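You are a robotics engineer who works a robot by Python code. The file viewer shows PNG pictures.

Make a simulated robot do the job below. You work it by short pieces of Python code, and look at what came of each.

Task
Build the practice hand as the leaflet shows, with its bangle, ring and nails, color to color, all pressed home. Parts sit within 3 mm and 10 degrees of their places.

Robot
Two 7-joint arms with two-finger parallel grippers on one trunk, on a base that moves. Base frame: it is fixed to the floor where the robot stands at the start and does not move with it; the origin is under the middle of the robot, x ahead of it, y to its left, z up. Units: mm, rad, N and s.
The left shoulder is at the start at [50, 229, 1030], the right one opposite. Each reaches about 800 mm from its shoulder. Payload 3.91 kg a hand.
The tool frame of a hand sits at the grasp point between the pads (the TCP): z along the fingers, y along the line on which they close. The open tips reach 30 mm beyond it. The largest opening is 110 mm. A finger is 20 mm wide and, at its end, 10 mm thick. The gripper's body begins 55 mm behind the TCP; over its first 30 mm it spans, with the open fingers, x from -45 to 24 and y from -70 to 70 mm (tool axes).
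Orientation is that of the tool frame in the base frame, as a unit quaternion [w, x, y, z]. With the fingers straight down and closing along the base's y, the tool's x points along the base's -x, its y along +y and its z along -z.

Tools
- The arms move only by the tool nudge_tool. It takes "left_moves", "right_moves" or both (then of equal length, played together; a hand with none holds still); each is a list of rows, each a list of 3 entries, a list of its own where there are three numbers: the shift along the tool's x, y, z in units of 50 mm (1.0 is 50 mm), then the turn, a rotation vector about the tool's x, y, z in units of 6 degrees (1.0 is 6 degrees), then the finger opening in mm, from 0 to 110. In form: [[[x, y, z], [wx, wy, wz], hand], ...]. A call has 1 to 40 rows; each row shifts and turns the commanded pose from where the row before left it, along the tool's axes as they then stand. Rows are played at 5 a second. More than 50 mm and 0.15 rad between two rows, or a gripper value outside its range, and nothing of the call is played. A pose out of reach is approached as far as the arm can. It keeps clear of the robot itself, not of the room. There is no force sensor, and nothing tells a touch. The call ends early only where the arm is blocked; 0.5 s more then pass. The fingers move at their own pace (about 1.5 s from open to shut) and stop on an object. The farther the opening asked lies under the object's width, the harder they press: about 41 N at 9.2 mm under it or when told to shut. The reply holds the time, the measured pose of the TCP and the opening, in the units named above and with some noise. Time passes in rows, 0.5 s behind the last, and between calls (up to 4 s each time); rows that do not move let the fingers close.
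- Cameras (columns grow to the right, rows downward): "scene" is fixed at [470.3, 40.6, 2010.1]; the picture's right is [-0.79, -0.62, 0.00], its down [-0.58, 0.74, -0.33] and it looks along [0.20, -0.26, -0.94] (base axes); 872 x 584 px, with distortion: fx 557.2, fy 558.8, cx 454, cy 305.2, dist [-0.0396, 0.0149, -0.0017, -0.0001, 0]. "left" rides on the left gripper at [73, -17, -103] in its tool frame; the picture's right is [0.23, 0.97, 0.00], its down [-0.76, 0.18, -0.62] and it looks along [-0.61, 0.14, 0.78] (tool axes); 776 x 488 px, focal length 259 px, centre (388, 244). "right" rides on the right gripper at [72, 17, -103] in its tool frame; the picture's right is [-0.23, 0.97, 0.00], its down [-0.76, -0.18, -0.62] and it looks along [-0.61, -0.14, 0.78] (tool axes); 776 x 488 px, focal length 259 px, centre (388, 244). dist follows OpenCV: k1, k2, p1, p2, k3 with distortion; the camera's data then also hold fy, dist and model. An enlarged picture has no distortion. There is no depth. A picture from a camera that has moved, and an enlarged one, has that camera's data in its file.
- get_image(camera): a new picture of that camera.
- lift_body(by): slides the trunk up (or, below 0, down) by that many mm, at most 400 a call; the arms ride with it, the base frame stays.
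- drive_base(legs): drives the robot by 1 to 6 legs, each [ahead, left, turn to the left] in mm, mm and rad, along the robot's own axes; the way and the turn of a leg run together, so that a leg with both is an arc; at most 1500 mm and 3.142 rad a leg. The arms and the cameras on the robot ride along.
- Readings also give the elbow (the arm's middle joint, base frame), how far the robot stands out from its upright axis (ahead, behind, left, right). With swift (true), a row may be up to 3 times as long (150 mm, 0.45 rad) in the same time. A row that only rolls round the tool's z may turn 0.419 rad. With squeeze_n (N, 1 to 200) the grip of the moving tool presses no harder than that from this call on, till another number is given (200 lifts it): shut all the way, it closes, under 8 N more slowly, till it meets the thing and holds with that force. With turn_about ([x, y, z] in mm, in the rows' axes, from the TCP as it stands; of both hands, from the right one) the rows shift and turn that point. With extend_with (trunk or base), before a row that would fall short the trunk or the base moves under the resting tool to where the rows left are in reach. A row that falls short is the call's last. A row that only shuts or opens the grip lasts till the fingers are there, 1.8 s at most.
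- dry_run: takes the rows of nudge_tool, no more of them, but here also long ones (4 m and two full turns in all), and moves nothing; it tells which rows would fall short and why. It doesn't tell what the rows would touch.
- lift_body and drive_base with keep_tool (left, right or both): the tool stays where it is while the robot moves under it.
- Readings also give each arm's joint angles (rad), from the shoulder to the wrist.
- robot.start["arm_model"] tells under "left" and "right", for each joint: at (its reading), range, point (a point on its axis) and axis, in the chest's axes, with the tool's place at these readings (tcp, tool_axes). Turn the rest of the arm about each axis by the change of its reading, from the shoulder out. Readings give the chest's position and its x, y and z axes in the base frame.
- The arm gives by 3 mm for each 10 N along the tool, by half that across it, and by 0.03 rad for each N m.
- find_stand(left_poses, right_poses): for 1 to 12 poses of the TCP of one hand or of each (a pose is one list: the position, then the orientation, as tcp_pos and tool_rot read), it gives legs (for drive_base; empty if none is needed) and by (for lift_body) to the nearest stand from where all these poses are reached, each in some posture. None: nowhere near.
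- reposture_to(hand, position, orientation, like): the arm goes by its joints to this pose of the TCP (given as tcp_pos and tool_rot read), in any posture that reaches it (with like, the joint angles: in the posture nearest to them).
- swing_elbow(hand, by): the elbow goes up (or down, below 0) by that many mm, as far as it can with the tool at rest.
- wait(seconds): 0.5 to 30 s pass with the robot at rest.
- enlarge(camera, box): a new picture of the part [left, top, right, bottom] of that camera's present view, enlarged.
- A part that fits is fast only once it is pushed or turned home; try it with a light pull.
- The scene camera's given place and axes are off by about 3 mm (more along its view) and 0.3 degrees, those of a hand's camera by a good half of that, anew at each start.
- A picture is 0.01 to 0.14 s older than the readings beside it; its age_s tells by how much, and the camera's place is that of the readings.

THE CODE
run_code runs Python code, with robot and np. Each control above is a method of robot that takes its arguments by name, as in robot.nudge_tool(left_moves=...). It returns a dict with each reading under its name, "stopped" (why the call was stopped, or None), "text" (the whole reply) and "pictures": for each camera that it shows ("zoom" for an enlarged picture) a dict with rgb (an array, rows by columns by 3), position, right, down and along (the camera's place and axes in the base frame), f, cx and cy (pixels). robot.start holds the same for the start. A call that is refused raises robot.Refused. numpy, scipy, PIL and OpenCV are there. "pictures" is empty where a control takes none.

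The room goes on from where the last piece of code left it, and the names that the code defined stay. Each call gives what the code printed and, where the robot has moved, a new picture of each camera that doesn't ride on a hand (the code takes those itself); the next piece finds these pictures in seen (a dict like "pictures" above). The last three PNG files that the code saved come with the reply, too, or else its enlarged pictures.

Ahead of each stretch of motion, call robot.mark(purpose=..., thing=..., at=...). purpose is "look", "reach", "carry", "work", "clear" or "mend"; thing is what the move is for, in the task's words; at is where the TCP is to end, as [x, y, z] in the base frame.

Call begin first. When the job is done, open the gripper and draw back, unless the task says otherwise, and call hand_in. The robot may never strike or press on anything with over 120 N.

Request:
begin()

```text
The code runs in /workdir/runs/start0.
clock: 0.0
left_tcp_pos: [407.8, -78.6, 1039.9]
left_tool_rot: [0.0, 0.0, 1.0, 0.0]
left_opening: 110.1
left_joint angles: [1.778, -0.082, -1.154, 1.276, 1.667, -2.011, 1.424]
left_elbow: [347.3, 186.4, 1099.6]
right_tcp_pos: [280.2, -404.2, 1116.1]
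right_tool_rot: [0.0, 0.0, 1.0, 0.001]
right_opening: 109.9
right_joint angles: [0.253, 2.004, 0.379, 1.85, -0.925, 2.011, -2.684]
right_elbow: [33.7, -506.2, 1168.5]
trunk travel left (down, up): [-250.0, 253.0]
robot x, y, heading: [-1.1, -2.3, 0.002]
stands out: [454.0, 295.0, 295.0, 578.0]
chest position: [-0.8, 0.3, 1029.7]
chest axes: [[1.0, 0.0, 0.0], [0.0, 1.0, 0.0], [0.0, 0.0, 1.0]]
at 0 s; pictures: scene
```

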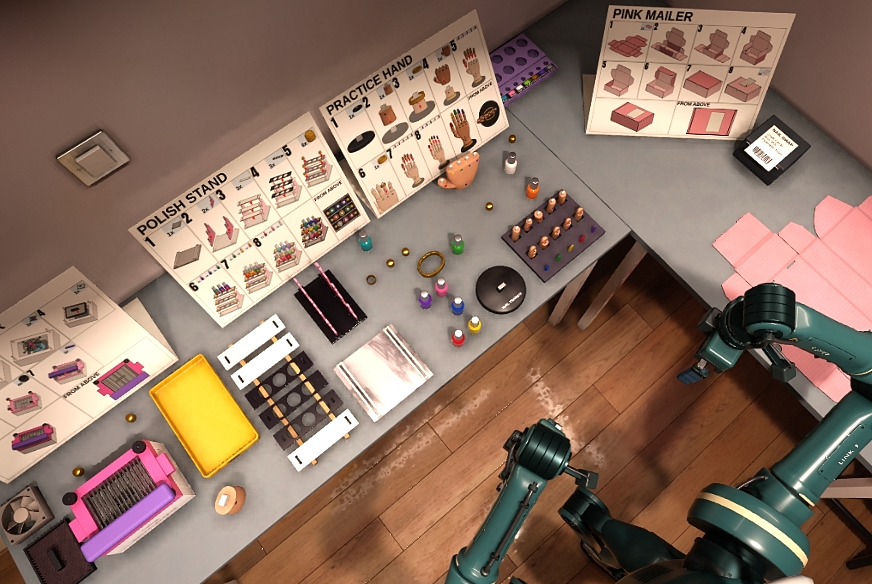

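```python
from PIL import Image
def save(p,name): Image.fromarray(p['rgb']).save(name)
print(robot.start.keys())
print(robot.start['arm_model'])
r=robot.enlarge(camera='scene',box=[310,0,520,225]); save(r['pictures']['zoom'],'a.png'); print(r['text'])
r=robot.enlarge(camera='scene',box=[400,120,620,350]); save(r['pictures']['zoom'],'b.png')
print(r['pictures']['zoom']['rgb'].shape)
```

```text
dict_keys(['stopped', 'text', 'clock', 'left_tcp_pos', 'left_tool_rot', 'left_opening', 'left_joint angles', 'left_elbow', 'right_tcp_pos', 'right_tool_rot', 'right_opening', 'right_joint angles', 'right_elbow', 'trunk travel left (down, up)', 'robot x, y, heading', 'stands out', 'chest position', 'chest axes', 'pictures', 'arm_model'])
{'left': {'at': [1.77884, -0.08133, -1.15331, 1.27653, 1.66609, -2.0101, 1.42471], 'range': [[-1.15192, 2.96706], [-0.40143, 2.56563], [-2.56563, 2.56563], [0.03491, 2.51327], [-2.86234, 2.86234], [-2.00713, 2.00713], [-3.00197, 3.00197]], 'point': [[50.0, 164.6, 0.0], [50.0, 229.0, 0.0], [140.7, 221.5, 19.1], [349.2, 185.6, 71.4], [381.6, 103.4, 113.9], [408.8, -79.3, 200.6], [408.8, -79.3, 145.6]], 'axis': [[0.0, -1.0, 0.0], [-0.2065, 0.0, 0.9784], [-0.9752, 0.0812, -0.2059], [0.1566, -0.4041, -0.9012], [-0.1333, 0.8955, -0.4247], [-0.9891, -0.1473, -0.0002], [-0.0001, -0.0007, 1.0]], 'slides': [False, False, False, False, False, False, False], 'tcp': [408.8, -79.2, 10.6], 'tool_axes': [[-1.0, -0.0017, -0.0001], [-0.0017, 1.0, 0.0007], [0.0001, 0.0007, -1.0]]}, 'right': {'at': [0.25325, 2.00399, 0.37943, 1.84935, -0.92537, 2.00992, -2.68501], 'range': [[-1.15192, 2.96706], [-0.40143, 2.56563], [-2.56563, 2.56563], [0.03491, 2.51327], [-2.86234, 2.86234], [-2.00713, 2.00713], [-3.00197, 3.00197]], 'point': [[50.0, -164.6, 0.0], [50.0, -229.0, 0.0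], [40.2, -313.4, 37.8], [33.7, -507.3, 137.1], [114.1, -485.5, 188.8], [279.9, -404.1, 275.5], [279.9, -404.1, 220.5]], 'axis': [[0.0, -1.0, 0.0], [-0.9681, 0.0, -0.2506], [-0.1052, -0.9076, 0.4064], [-0.5699, 0.3899, 0.7233], [0.8125, 0.3991, 0.4249], [-0.441, 0.8975, 0.0003], [-0.0004, 0.0001, -1.0]], 'slides': [False, False, False, False, False, False, False], 'tcp': [279.8, -404.1, 85.5], 'tool_axes': [[-1.0, -0.0001, 0.0004], [-0.0001, 1.0, 0.0001], [-0.0004, 0.0001, -1.0]]}}
2.57 times; it has an f, cx and cy of its own
(583, 872, 3)
at 0 s; pictures: a.png, b.png
```

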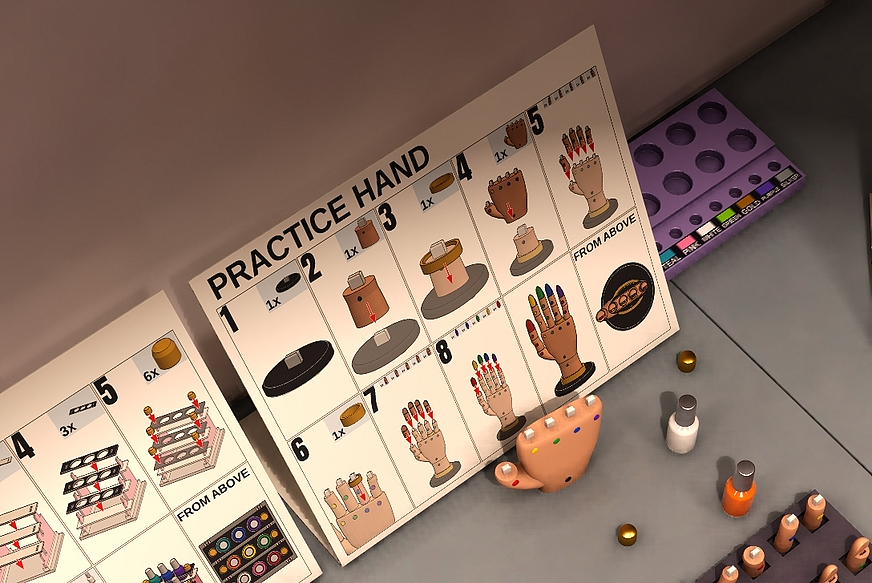

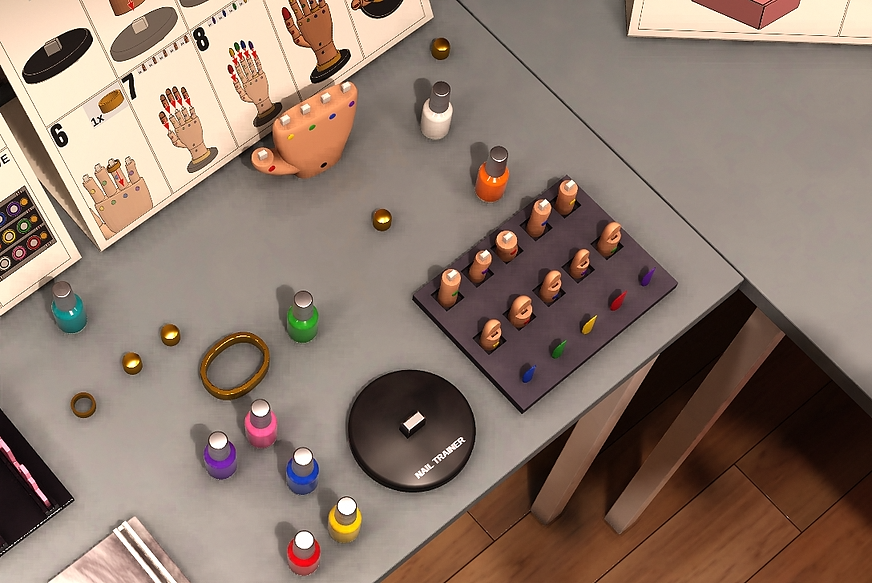

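```python
def zoom(cam,box,name):
    r=robot.enlarge(camera=cam,box=box); p=r['pictures']['zoom']; save(p,name); return p
zoom('scene',[320,60,440,160],'a.png')
zoom('scene',[400,20,520,120],'b.png')
zoom('scene',[350,130,470,220],'c.png')
```

```text
at 0 s; pictures: a.png, b.png, c.png
```

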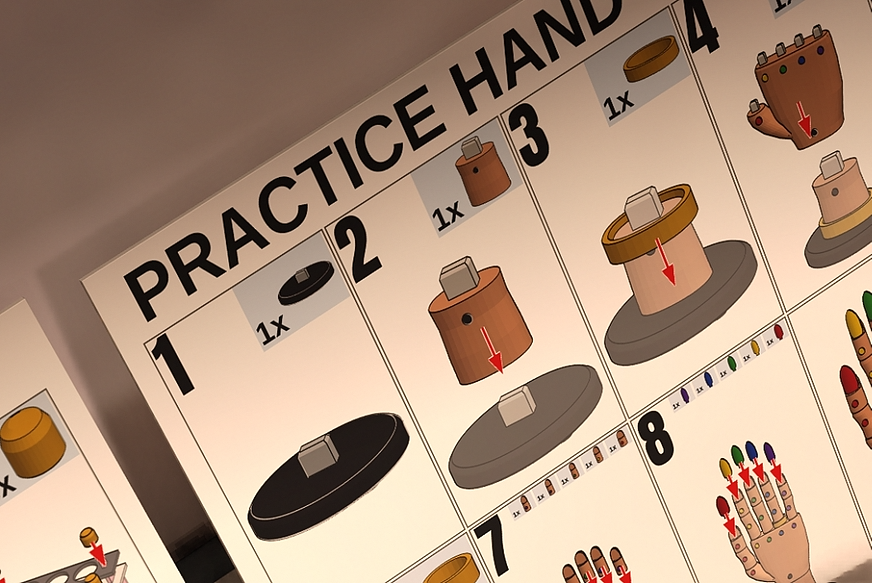

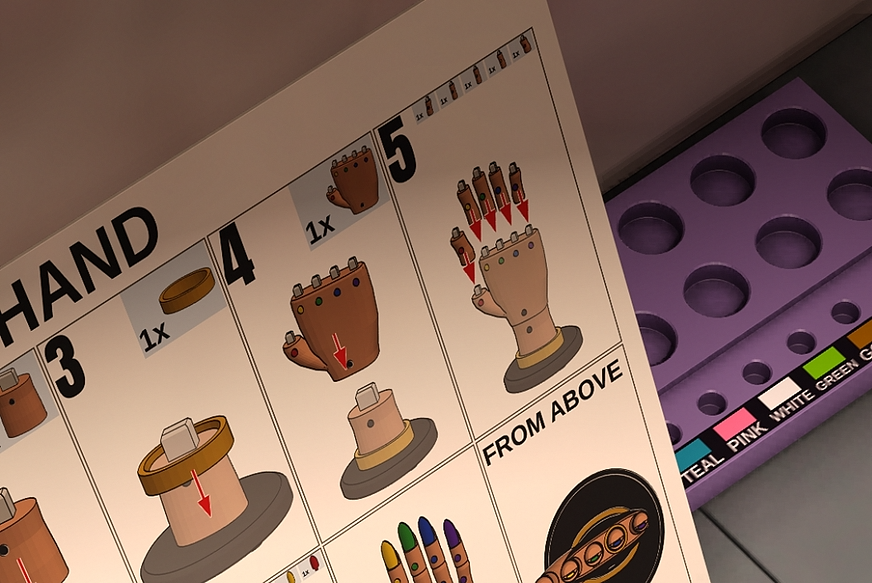

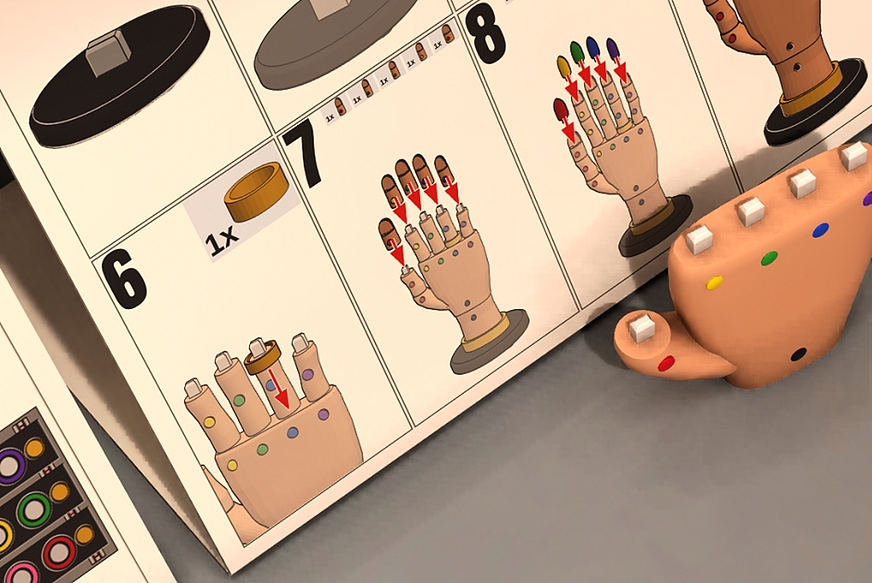

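```python
zoom('scene',[420,85,520,165],'a.png')
zoom('scene',[490,180,620,290],'b.png')
zoom('scene',[420,130,520,210],'c.png')
```

```text
at 0 s; pictures: a.png, b.png, c.png
```

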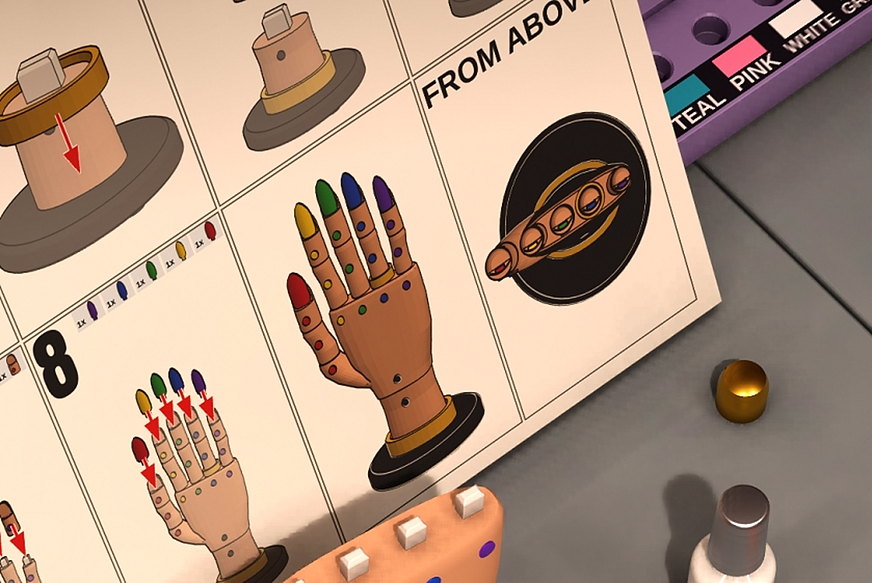

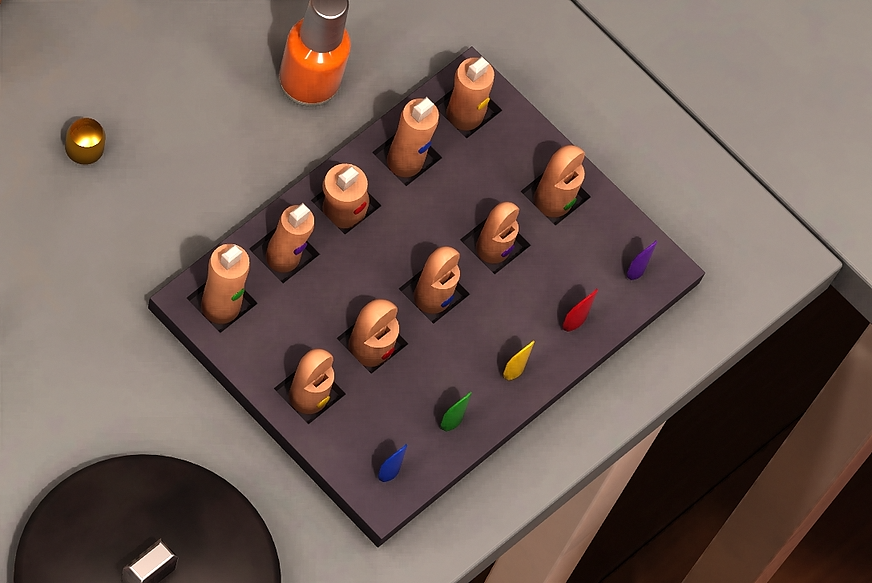

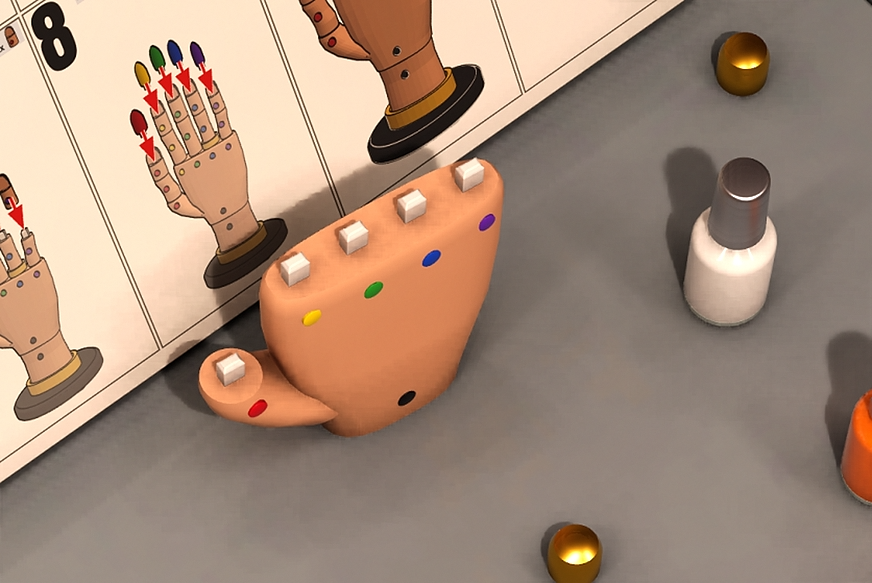

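```python
zoom('scene',[180,460,280,540],'a.png')
zoom('scene',[350,220,470,310],'b.png')
zoom('scene',[450,250,560,330],'c.png')
p=robot.start['pictures']['scene']; print({k:v for k,v in p.items() if k!='rgb'})
```

```text
{'position': array([ 470.3,   40.6, 2010.1]), 'right': array([-0.7879, -0.6158,  0.    ]), 'down': array([-0.5819,  0.7444, -0.3276]), 'along': array([ 0.2017, -0.2581, -0.9448]), 'f': 557.2, 'cx': 454.0, 'cy': 305.2, 'fy': 558.8, 'dist': array([-0.0396,  0.0149, -0.0017, -0.0001,  0.    ]), 'model': 'radial', 'age_s': 0.034}
at 0 s; pictures: a.png, b.png, c.png
```

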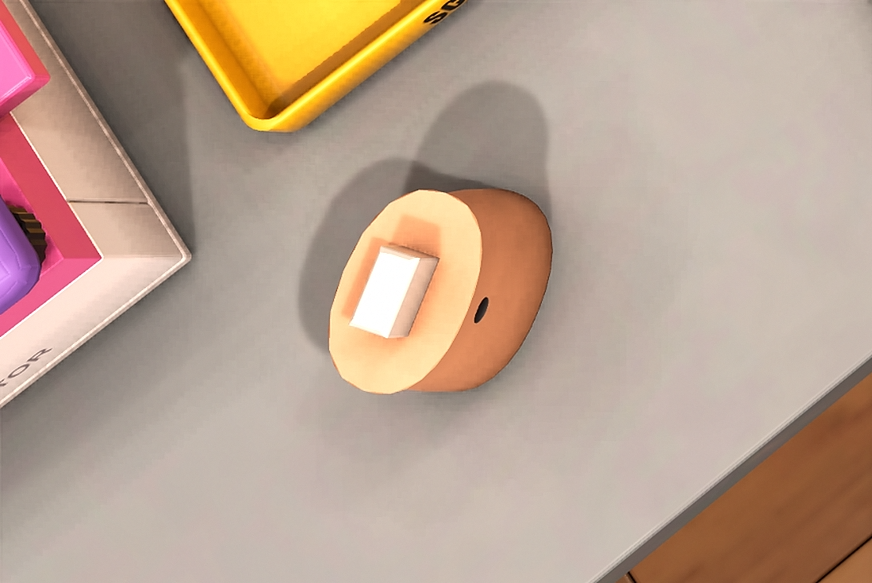

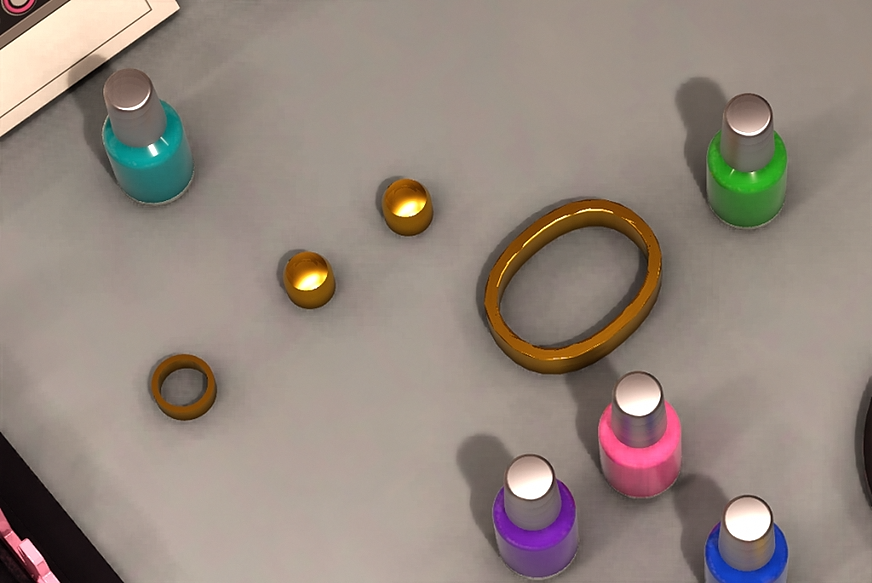

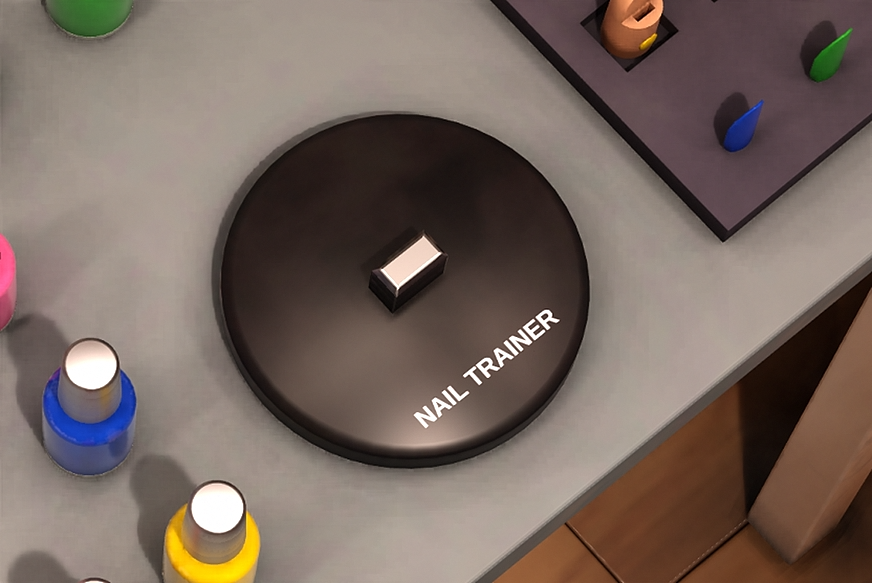

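```python
import cv2
from scipy.spatial.transform import Rotation as Rot
def img(cam,name=None):
    r=robot.get_image(camera=cam); p=r['pictures'][cam]
    if name: save(p,name)
    return p
L0=img('left','a.png'); R0=img('right','b.png')
print({k:v for k,v in L0.items() if k!='rgb'})
S0=robot.start['pictures']['scene']
def ray(p,u,v):
    if 'dist' in p and p['dist'] is not None and np.any(p['dist']):
        K=np.array([[p['f'],0,p['cx']],[0,p.get('fy',p['f']),p['cy']],[0,0,1]])
        x,y=cv2.undistortPoints(np.array([[[u,v]]],float),K,np.array(p['dist']))[0,0]
    else:
        x=(u-p['cx'])/p['f']; y=(v-p['cy'])/p.get('fy',p['f'])
    d=np.array(p['along'])+x*np.array(p['right'])+y*np.array(p['down'])
    return np.array(p['position'],float),d/np.linalg.norm(d)
def onz(p,u,v,z):
    o,d=ray(p,u,v); return o+d*(z-o[2])/d[2]
def proj(p,X):
    X=np.atleast_2d(np.array(X,float))-np.array(p['position'])
    c=np.stack([X@p['right'],X@p['down'],X@p['along']],1)
    x=c[:,0]/c[:,2]; y=c[:,1]/c[:,2]
    if 'dist' in p and p['dist'] is not None and np.any(p['dist']):
        k1,k2,p1,p2,k3=p['dist']; r2=x*x+y*y; k=1+k1*r2+k2*r2**2+k3*r2**3
        x,y=x*k+2*p1*x*y+p2*(r2+2*x*x), y*k+p1*(r2+2*y*y)+2*p2*x*y
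    return np.stack([p['cx']+p['f']*x,p['cy']+p.get('fy',p['f'])*y],1)
def tri(obs):
    A=np.zeros((3,3));b=np.zeros(3); rs=[]
    for p,u,v in obs:
        o,d=ray(p,u,v); M=np.eye(3)-np.outer(d,d); A+=M;b+=M@o; rs.append((o,M))
    X=np.linalg.solve(A,b)
    return X,[round(float(np.linalg.norm(M@(X-o))),2) for o,M in rs]
np.set_printoptions(precision=2,suppress=True)
for z in (700,750,800,850):
    print(z,onz(S0,500,289,z),onz(S0,230,500,z),onz(S0,460,175,z))
```

```text
{'position': array([ 335.7,  -95.8, 1143.8]), 'right': array([-2.302e-01,  9.732e-01,  6.000e-04]), 'down': array([0.7605, 0.1794, 0.6241]), 'along': array([ 0.6072,  0.1442, -0.7813]), 'f': 258.7, 'cx': 388.0, 'cy': 244.0, 'age_s': 0.02}
700 [ 685.32 -422.37  700.  ] [861.41 355.79 700.  ] [ 966.5  -620.71  700.  ]
750 [ 677.11 -404.7   750.  ] [846.48 343.76 750.  ] [ 947.57 -595.47  750.  ]
800 [ 668.91 -387.03  800.  ] [831.55 331.73 800.  ] [ 928.63 -570.23  800.  ]
850 [ 660.7  -369.37  850.  ] [816.63 319.7  850.  ] [ 909.69 -544.99  850.  ]
at 0 s; pictures: a.png, b.png
```

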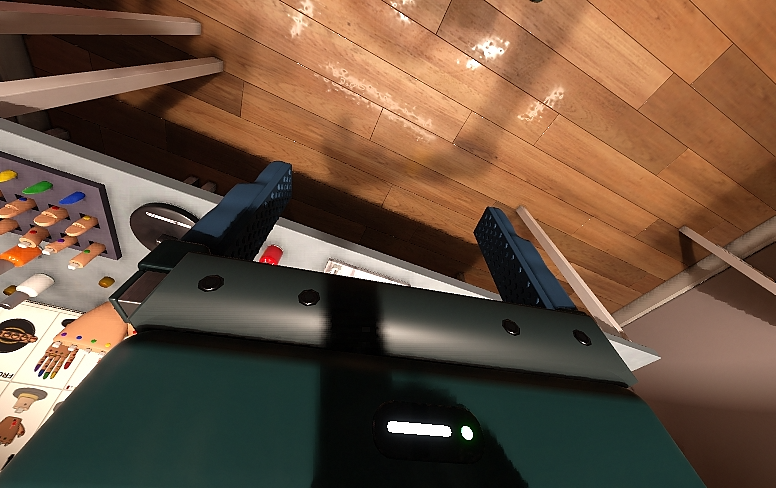

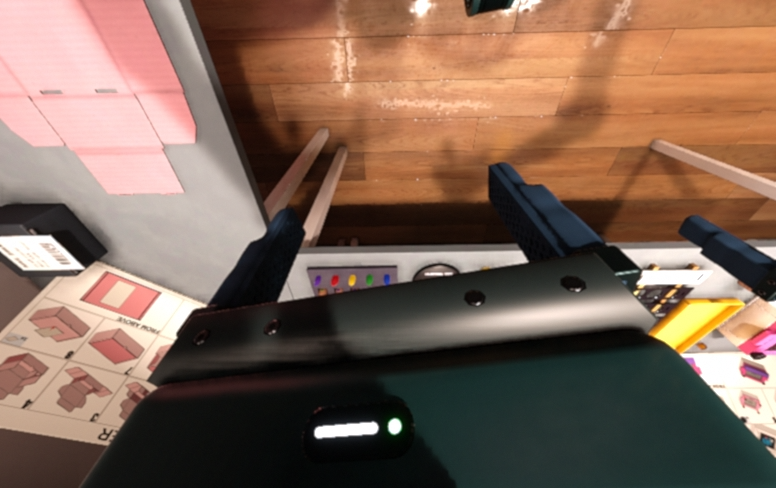

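```python
ZL=zoom('left',[0,130,210,300],'a.png')
ZR=zoom('right',[290,230,470,330],'b.png')
ZS=zoom('scene',[470,180,620,290],'c.png')
for p in (ZL,ZR,ZS): print({k:v for k,v in p.items() if k!='rgb'})
```

```text
{'position': array([ 335.7,  -95.8, 1143.8]), 'right': array([-0.23,  0.97,  0.  ]), 'down': array([0.76, 0.18, 0.62]), 'along': array([ 0.61,  0.14, -0.78]), 'f': 742.5, 'cx': 1113.8, 'cy': 327.2, 'age_s': 0.02}
{'position': array([ 205.7, -385.8, 1218.7]), 'right': array([0.23, 0.97, 0.  ]), 'down': array([ 0.76, -0.18,  0.62]), 'along': array([ 0.61, -0.14, -0.78]), 'f': 1115.2, 'cx': 422.5, 'cy': 88.8, 'age_s': 0.04}
{'position': array([ 470.3,   40.6, 2010.1]), 'right': array([-0.79, -0.62,  0.  ]), 'down': array([-0.58,  0.74, -0.33]), 'along': array([ 0.2 , -0.26, -0.94]), 'f': 2951.3, 'cx': -48.2, 'cy': 663.6, 'age_s': 0.034}
at 0 s; pictures: a.png, b.png, c.png
```

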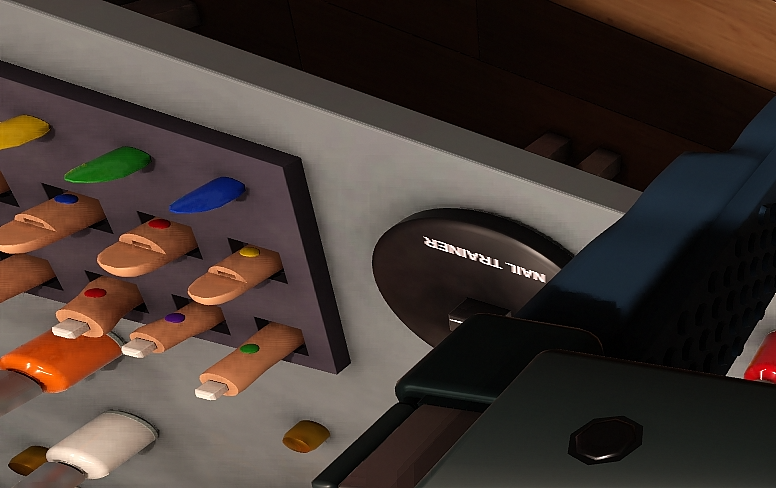

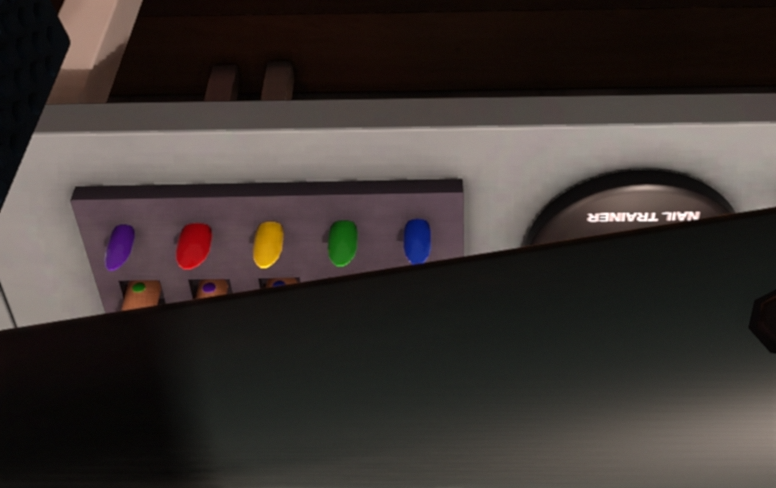

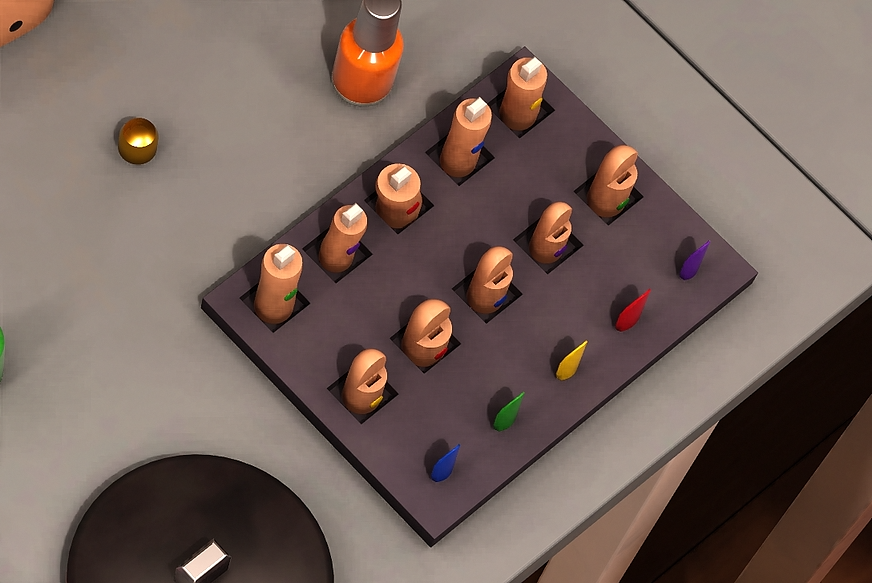

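```python
print('corner near-left top',tri([(ZL,282,167),(ZR,464,192),(ZS,429,538)]))
print('corner near-left bottom',tri([(ZL,302,157),(ZR,462,179),(ZS,431,547)]))
print('corner far-left top',tri([(ZL,334,374),(ZS,201,298)]))
print('corner near-right top',tri([(ZR,71,200),(ZS,758,272)]))
print('blue nail tip',tri([(ZL,170,209),(ZS,459,444),(ZR,417,265)]))
print('green nail tip',tri([(ZL,65,178),(ZS,523,393),(ZR,342,267)]))
print('green seg peg top',tri([(ZL,206,394),(ZS,284,254)]))
print('purple seg peg top',tri([(ZL,133,351),(ZS,352,213)]))
print('red seg peg top',tri([(ZL,65,331),(ZS,401,176)]))
print('N',tri([(ZL,425,243),(ZR,588,217)]))
```

```text
corner near-left top (array([ 596.49, -459.35,  805.68]), [1.87, 3.76, 3.98])
corner near-left bottom (array([ 595.49, -459.66,  795.72]), [1.98, 3.33, 4.42])
corner far-left top (array([ 747.82, -495.69,  802.25]), [1.26, 1.26])
corner near-right top (array([ 555.48, -656.81,  806.33]), [3.36, 3.36])
blue nail tip (array([ 608.84, -487.67,  837.91]), [2.25, 5.29, 4.34])
green nail tip (array([ 600.76, -524.31,  838.63]), [2.26, 5.13, 4.39])
green seg peg top (array([ 721.11, -512.99,  851.01]), [1.83, 1.83])
purple seg peg top (array([ 712.22, -555.18,  836.61]), [1.58, 1.58])
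red seg peg top (array([ 706.01, -584.55,  835.15]), [1.52, 1.52])
N (array([ 618.84, -396.19,  814.83]), [0.2, 0.2])
at 0 s; pictures: none, as the robot has not moved
```

```python
def ortho(p,z,xr,yr,s,name,grid=100):
    # image: up=+x, left=+y
    xs=np.arange(xr[1],xr[0],-1/s); ys=np.arange(yr[1],yr[0],-1/s)
    X,Y=np.meshgrid(xs,ys,indexing='ij')
    uv=proj(p,np.stack([X.ravel(),Y.ravel(),np.full(X.size,z)],1)).astype(np.float32)
    im=cv2.remap(p['rgb'],uv[:,0].reshape(X.shape),uv[:,1].reshape(X.shape),cv2.INTER_CUBIC)
    im=np.ascontiguousarray(im)
    if grid:
        for x in np.arange(np.ceil(xr[0]/grid)*grid,xr[1],grid):
            r=int(round((xr[1]-x)*s)); im[r:r+1,::3]=(0,255,255); cv2.putText(im,str(int(x)),(2,r-2),0,0.4,(0,255,255),1)
        for y in np.arange(np.ceil(yr[0]/grid)*grid,yr[1],grid):
            c=int(round((yr[1]-y)*s)); im[::3,c:c+1]=(0,255,255); cv2.putText(im,str(int(y)),(c+2,12),0,0.4,(0,255,255),1)
    if name: Image.fromarray(im).save(name)
    return im
ortho(S0,797,(-200,1300),(-1200,700),0.65,'a.png')
for n,(u,v) in dict(base=(500,290),wrist=(233,501),bangle=(431,263),ring=(371,280),palm=(463,185)).items(): print(n,onz(S0,u,v,802))
```

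```text
base [ 667.11 -384.34  802.  ]
wrist [824.67 328.75 802.  ]
bangle [ 835.54 -338.73  802.  ]
ring [ 918.96 -219.03  802.  ]
palm [ 904.49 -551.23  802.  ]
at 0 s; pictures: a.png
```

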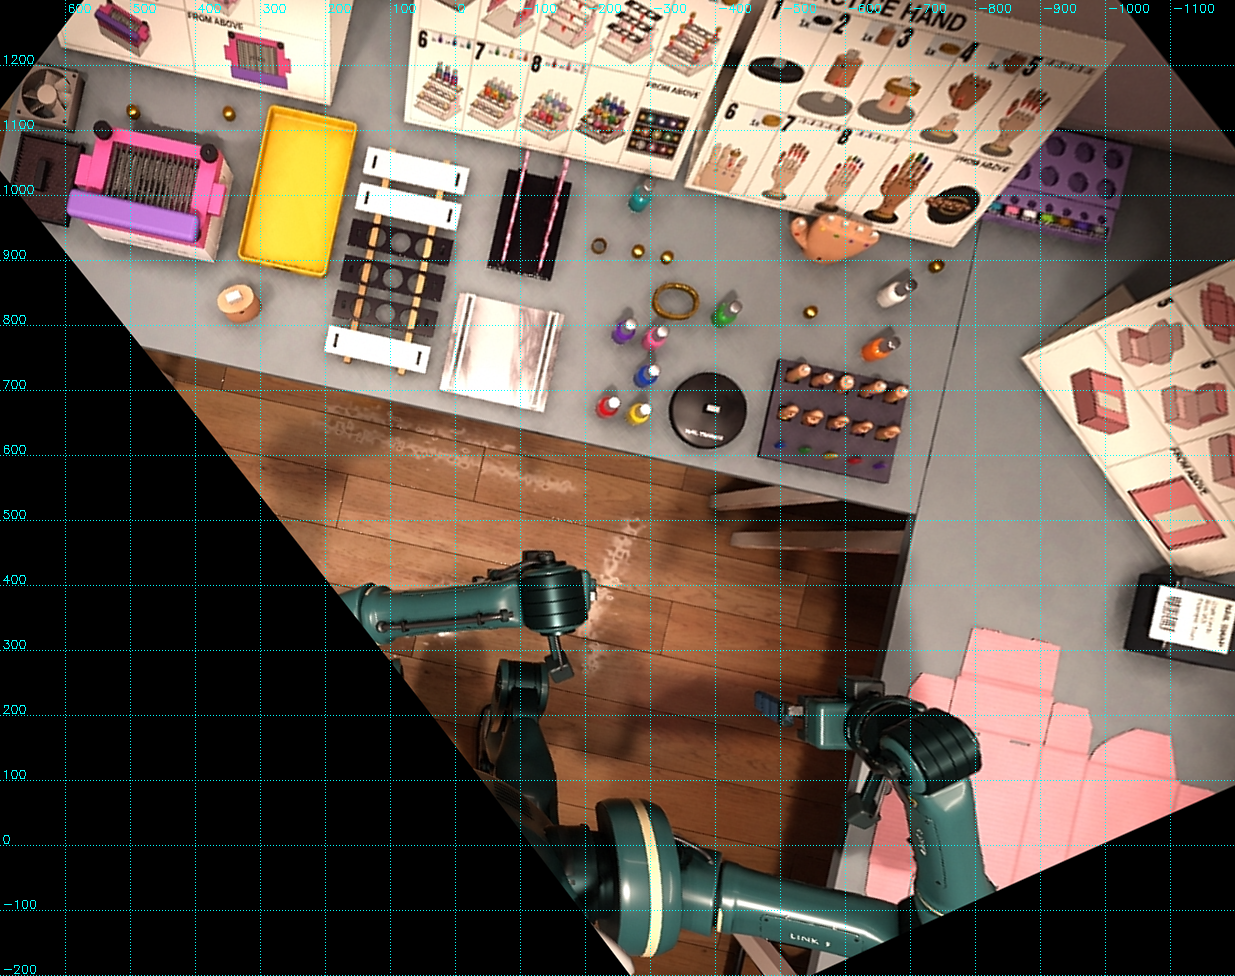

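```python
Z1=zoom('scene',[540,400,872,584],'a.png')
Z2=zoom('right',[400,0,600,100],'b.png')
Z3=zoom('left',[440,0,640,100],'c.png')
th=np.radians(-12.5)
U=np.array([np.cos(th),np.sin(th),0]);V=np.array([-np.sin(th),np.cos(th),0]);Zv=np.array([0,0,1.])
RT=np.stack([U,V,Zv],1)
def T(X): return np.array(X)@RT   # world->table
def W(x): return RT@np.array(x,float)
for uv in [(205,583),(300,490),(545,302),(632,232)]: print(T(onz(S0,*uv,797)))
```

```text
[638.76 629.26 797.  ]
[665.11 379.85 797.  ]
[ 647.15 -293.3   797.  ]
[ 644.81 -578.02  797.  ]
at 0 s; pictures: a.png, b.png, c.png
```

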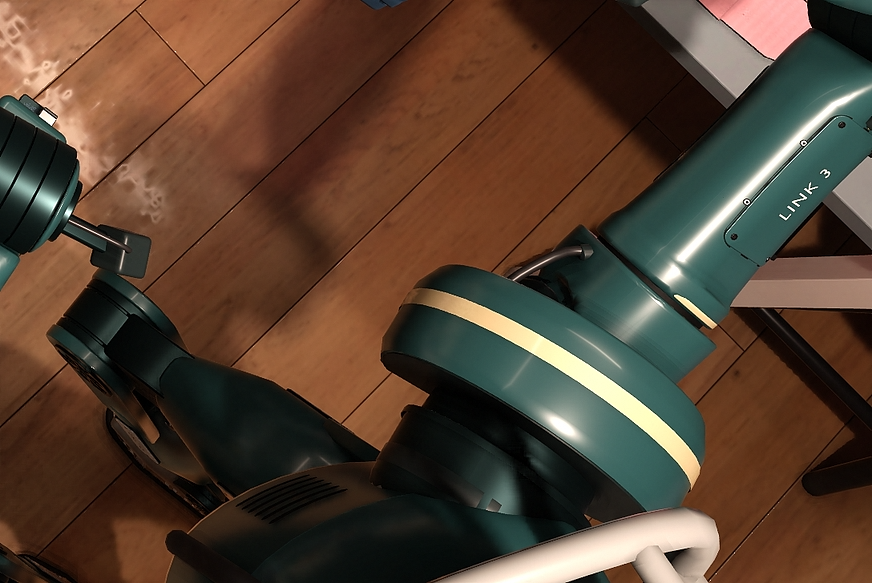

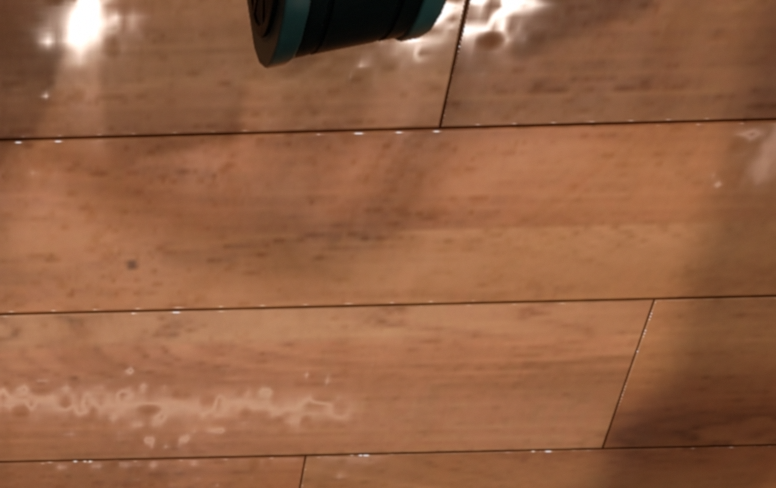

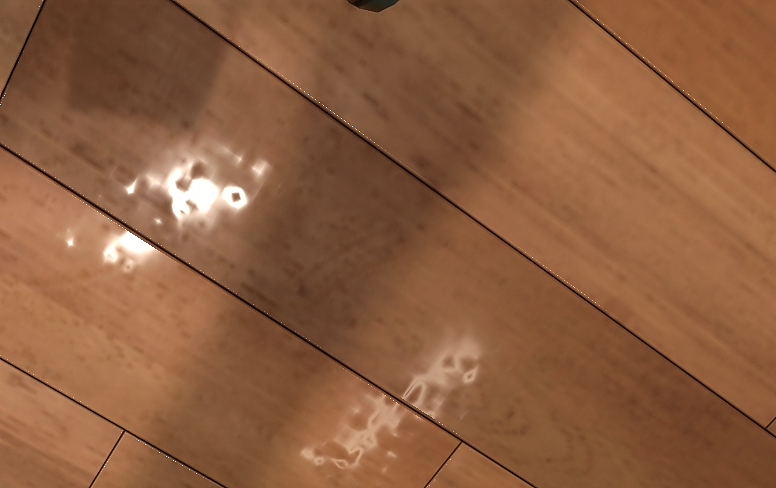

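```python
print(tri([(Z1,130,283),(Z2,275,64)]))
print(tri([(Z1,100,273),(Z2,345,50),(Z3,375,10)]))
print(tri([(Z1,55,322),(Z2,430,30)]))
def Rdown(yaw):
    # fingers down; yaw=0: tool x=-X, y=+Y (table frame + yaw)
    return RT@Rot.from_euler('z',yaw).as_matrix()@np.diag([-1.,1,-1])
def quat(R):
    q=Rot.from_matrix(R).as_quat(); return [q[3],q[0],q[1],q[2]]
def q2R(q): return Rot.from_quat([q[1],q[2],q[3],q[0]]).as_matrix()
def pose(x,R): return [float(a) for a in list(W(x))+quat(R)]
for yaw in (np.pi/2,-np.pi/2):
    r=robot.find_stand(right_poses=[pose((1001,-343,890),Rdown(yaw)),pose((734,-231,1100),Rdown(yaw)),pose((700,-500,850),Rdown(yaw))])
    print(r['text'])
```

```text
(array([ 203.1 , -196.89,  466.68]), [8.25, 8.25])
(array([ 264.13, -132.33,  862.69]), [24.61, 151.56, 140.41])
(array([ 224.15, -113.51,  449.56]), [8.73, 8.73])
legs: [[375.0, -225.0, 0.0]]
by: 0.0
legs: [[375.0, -225.0, 0.0]]
by: 0.0
at 0 s; pictures: scene
```

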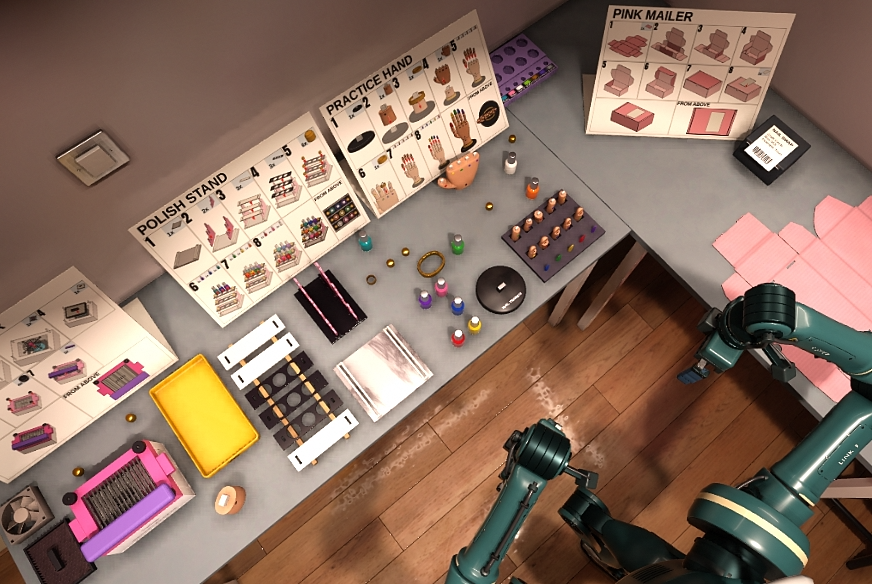

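```python
ZL2=zoom('left',[0,280,150,420],'a.png')
ZS2=zoom('scene',[420,100,540,210],'b.png')
ZS3=zoom('scene',[300,0,540,230],'c.png')
```

```text
at 0 s; pictures: a.png, b.png, c.png
```

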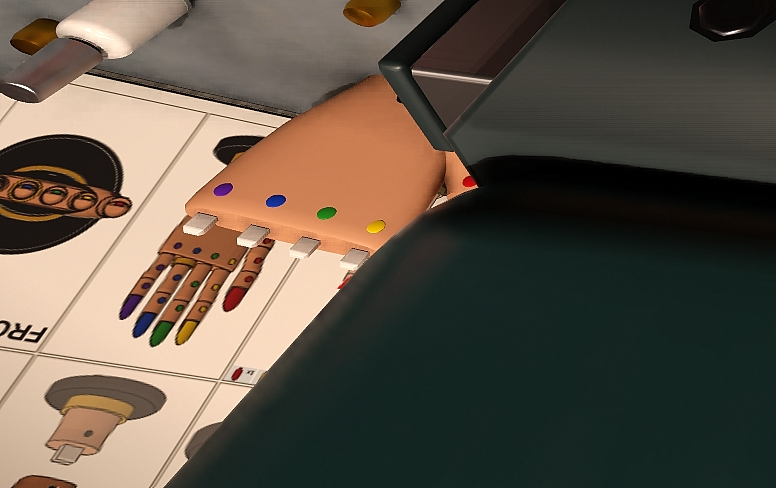

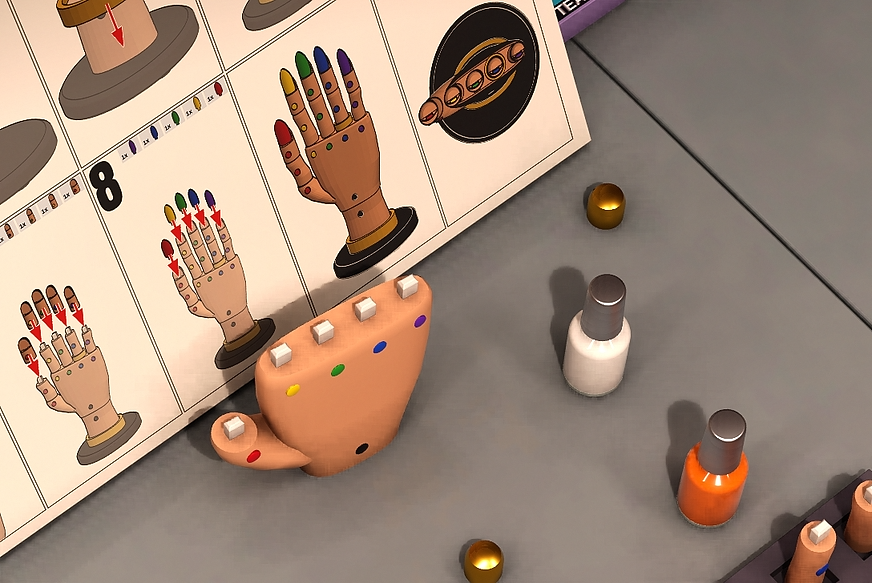

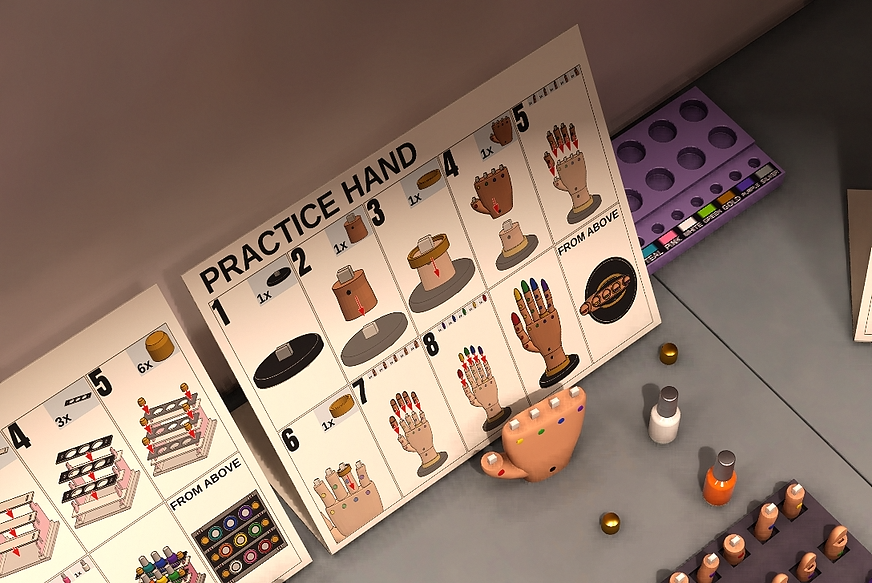

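```python
def tt(name,obs):
    X,e=tri(obs); print(name,T(X),e); return T(X)
tt('purple',[(ZL2,223,190),(ZS2,421,321)])
tt('blue',[(ZL2,275.5,201),(ZS2,380,347)])
tt('green',[(ZL2,326.5,213.5),(ZS2,337.5,370)])
tt('yellow',[(ZL2,376,227),(ZS2,293,390)])
tt('red',[(ZL2,470,182),(ZS2,254,456)])
tt('peg purple',[(ZL2,194,231),(ZS2,407,284)])
tt('peg blue',[(ZL2,248,243),(ZS2,365,306)])
tt('peg green',[(ZL2,300,254),(ZS2,322,329)])
tt('leaf mid cross',[(ZL2,38,352),(ZS2,377,-20)])
tt('leaf green nail',[(ZL2,158,345),(ZS2,301,51)])
tt('leaf cross2',[(ZL2,219,381),(ZS2,228,72)])
tt('leaf bottom cross',[(ZL2,208,113),(ZS2,447,227)])
for uv in [(333,555),(661,323)]: print(T(onz(ZS3,*uv,797)))
```

```text
purple [1001.26 -380.03  872.07] [3.42, 3.42]
blue [1002.58 -357.3   871.87] [3.26, 3.26]
green [1005.4  -334.86  871.97] [3.31, 3.31]
yellow [1009.98 -312.75  872.07] [3.45, 3.45]
red [1011.82 -291.06  836.64] [3.6, 3.6]
peg purple [1010.75 -379.36  890.63] [3.09, 3.09]
peg blue [1013.99 -357.49  890.38] [3.32, 3.32]
peg green [1017.15 -335.51  889.86] [3.22, 3.22]
leaf mid cross [1127.85 -455.23  920.1 ] [6.29, 6.29]
leaf green nail [1126.55 -410.89  908.51] [5.48, 5.48]
leaf cross2 [1131.24 -373.76  919.82] [4.6, 4.6]
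leaf bottom cross [1067.01 -455.93  802.93] [3.25, 3.25]
[1063.37 -125.76  797.  ]
[1062.34 -548.49  797.  ]
at 0 s; pictures: none, as the robot has not moved
```

```python
from scipy.optimize import least_squares
AM=robot.start['arm_model']
def fk(hand,q,full=False):
    m=AM[hand]; R=np.eye(3); t=np.zeros(3); pts=[]
    for i in range(7):
        a=np.array(m['axis'][i]); a=a/np.linalg.norm(a); p=np.array(m['point'][i])
        pts.append(R@p+t)
        Ri=Rot.from_rotvec(a*(q[i]-m['at'][i])).as_matrix()
        t=R@(p-Ri@p)+t; R=R@Ri
    P=R@np.array(m['tcp'])+t; Rt=R@np.array(m['tool_axes']).T
    return (P,Rt,pts) if full else (P,Rt)
def ik(hand,P,R,q0,w=0.02):
    rg=np.array(AM[hand]['range']); lo=rg[:,0]+0.02; hi=rg[:,1]-0.02
    q0=np.clip(q0,lo+1e-3,hi-1e-3)
    def f(q):
        p,r=fk(hand,q)
        return np.r_[(p-P)/100,Rot.from_matrix(r@R.T).as_rotvec(),w*0.1*(q-q0)]
    s=least_squares(f,q0,bounds=(lo,hi),max_nfev=60)
    p,r=fk(hand,s.x)
    return s.x,np.linalg.norm(p-P),np.linalg.norm(Rot.from_matrix(r@R.T).as_rotvec())
def Rd(yaw): return Rot.from_euler('z',yaw).as_matrix()@np.diag([-1.,1,-1])
rng=np.random.default_rng(0)
def allik(hand,P,R,n=25):
    rg=np.array(AM[hand]['range']); out=[]
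    for i in range(n):
        q,e,a=ik(hand,P,R,rng.uniform(rg[:,0],rg[:,1]))
        if e<1 and a<0.01:
            out.append((q,fk(hand,q,True)[2][3],np.min(np.minimum(q-rg[:,0],rg[:,1]-q))))
    return out
stand=np.array([420,-90,1130.])
for nm,x in dict(palm=(1014,-346,885),top=(734,-231,1090),tray=(700,-490,850),ring=(944,-15,830)).items():
    print(nm)
    o=allik('right',np.array(x)-stand,Rd(np.pi/2),14)
    for q,e,m in sorted(o,key=lambda a:-a[2])[:5]: print('  ',q,e,round(m,2))
```

```text
palm
   [ 1.41  0.56 -1.45  1.05 -1.71  1.53  2.05] [ 319.44 -377.95  -41.55] 0.47
   [ 1.35  0.55 -1.32  1.05  1.34 -1.59 -1.1 ] [ 318.16 -375.65  -55.65] 0.42
   [ 1.22  0.51 -1.06  1.05 -2.    1.7   2.01] [ 315.59 -365.44  -85.77] 0.31
   [ 1.11  0.44 -0.79  1.05  0.91 -1.81 -1.2 ] [ 313.64 -346.99 -114.38] 0.2
   [ 1.05  0.37 -0.61  1.05 -2.4   1.88  1.87] [ 312.73 -329.77 -131.66] 0.13
top
   [-0.88  2.37  1.37  2.19  2.14 -1.54 -0.21] [ 233.91 -430.77  148.26] 0.19
   [ 2.87  0.46 -2.46  2.19 -0.6   1.11  2.51] [ 140.9  -356.55  268.29] 0.1
   [-0.53  2.48  0.99  2.19  2.31 -1.31 -0.39] [ 188.44 -406.55  214.06] 0.09
   [-0.44  2.53  0.89  2.19 -0.77  1.25  2.69] [ 174.35 -394.44  231.69] 0.04
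   [ 2.13  0.78 -1.61  2.19 -1.05  1.63  2.98] [ 249.44 -433.36  122.37] 0.02
tray
   [ 1.36  1.7  -1.73  2.25  1.36 -1.28 -1.  ] [  29.42 -538.98    1.06] 0.27
   [ 0.1   1.82 -0.61  2.25 -1.69  1.03  2.19] [  59.54 -532.47   65.77] 0.27
   [-0.81  1.31  0.57  2.25 -1.87  1.49  2.09] [  11.02 -531.19  -60.61] 0.27
   [ 1.82  1.72 -2.14  2.25 -1.81  1.34  2.13] [  22.66 -537.93  -18.07] 0.27
   [ 2.02 -0.16  2.32  2.25  1.59  0.79 -0.35] [ 333.35 -193.96  122.47] 0.24
ring
   [ 1.39 -0.15 -1.67  0.84 -1.66  1.4   2.57] [ 348.15 -163.16  -57.3 ] 0.25
   [ 1.29 -0.15 -1.47  0.84 -1.87  1.49  2.55] [ 342.5  -163.01  -81.24] 0.25
   [ 1.28 -0.15 -1.44  0.84 -1.9   1.51  2.55] [ 341.47 -162.59  -84.55] 0.25
   [ 1.54 -0.19 -2.    0.84  1.85 -1.24 -0.58] [ 350.59 -152.44  -17.31] 0.21
   [ 0.93 -0.38 -0.53  0.84  0.22 -1.79 -0.91] [ 287.15 -104.12 -157.09] 0.02
at 0 s; pictures: none, as the robot has not moved
```

```python
np.set_printoptions(precision=4,suppress=True)
for i in range(4):
    r=robot.get_image(camera='left'); p=r['pictures']['left']; print(p['position'],p['right'],p['along'],p['f'],r.get('left_tcp_pos'),r.get('clock'))
print(r.keys(), r['text'])
np.set_printoptions(precision=2,suppress=True)
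ZW=zoom('scene',[200,475,262,525],'a.png')
ZB=zoom('scene',[470,262,532,318],'b.png')
ZG=zoom('scene',[400,240,462,290],'c.png')
print(ZW['f'])
```

```text
[ 335.7  -95.8 1143.8] [-0.2302  0.9732  0.0006] [ 0.6072  0.1442 -0.7813] 258.7 None None
[ 335.7  -95.8 1143.8] [-0.2302  0.9732  0.0006] [ 0.6072  0.1442 -0.7813] 258.7 None None
[ 335.7  -95.8 1143.8] [-0.2302  0.9732  0.0006] [ 0.6072  0.1442 -0.7813] 258.7 None None
[ 335.7  -95.8 1143.8] [-0.2302  0.9732  0.0006] [ 0.6072  0.1442 -0.7813] 258.7 None None
dict_keys(['stopped', 'text', 'taken', 'pictures']) taken
6296.2
at 0 s; pictures: a.png, b.png, c.png
```

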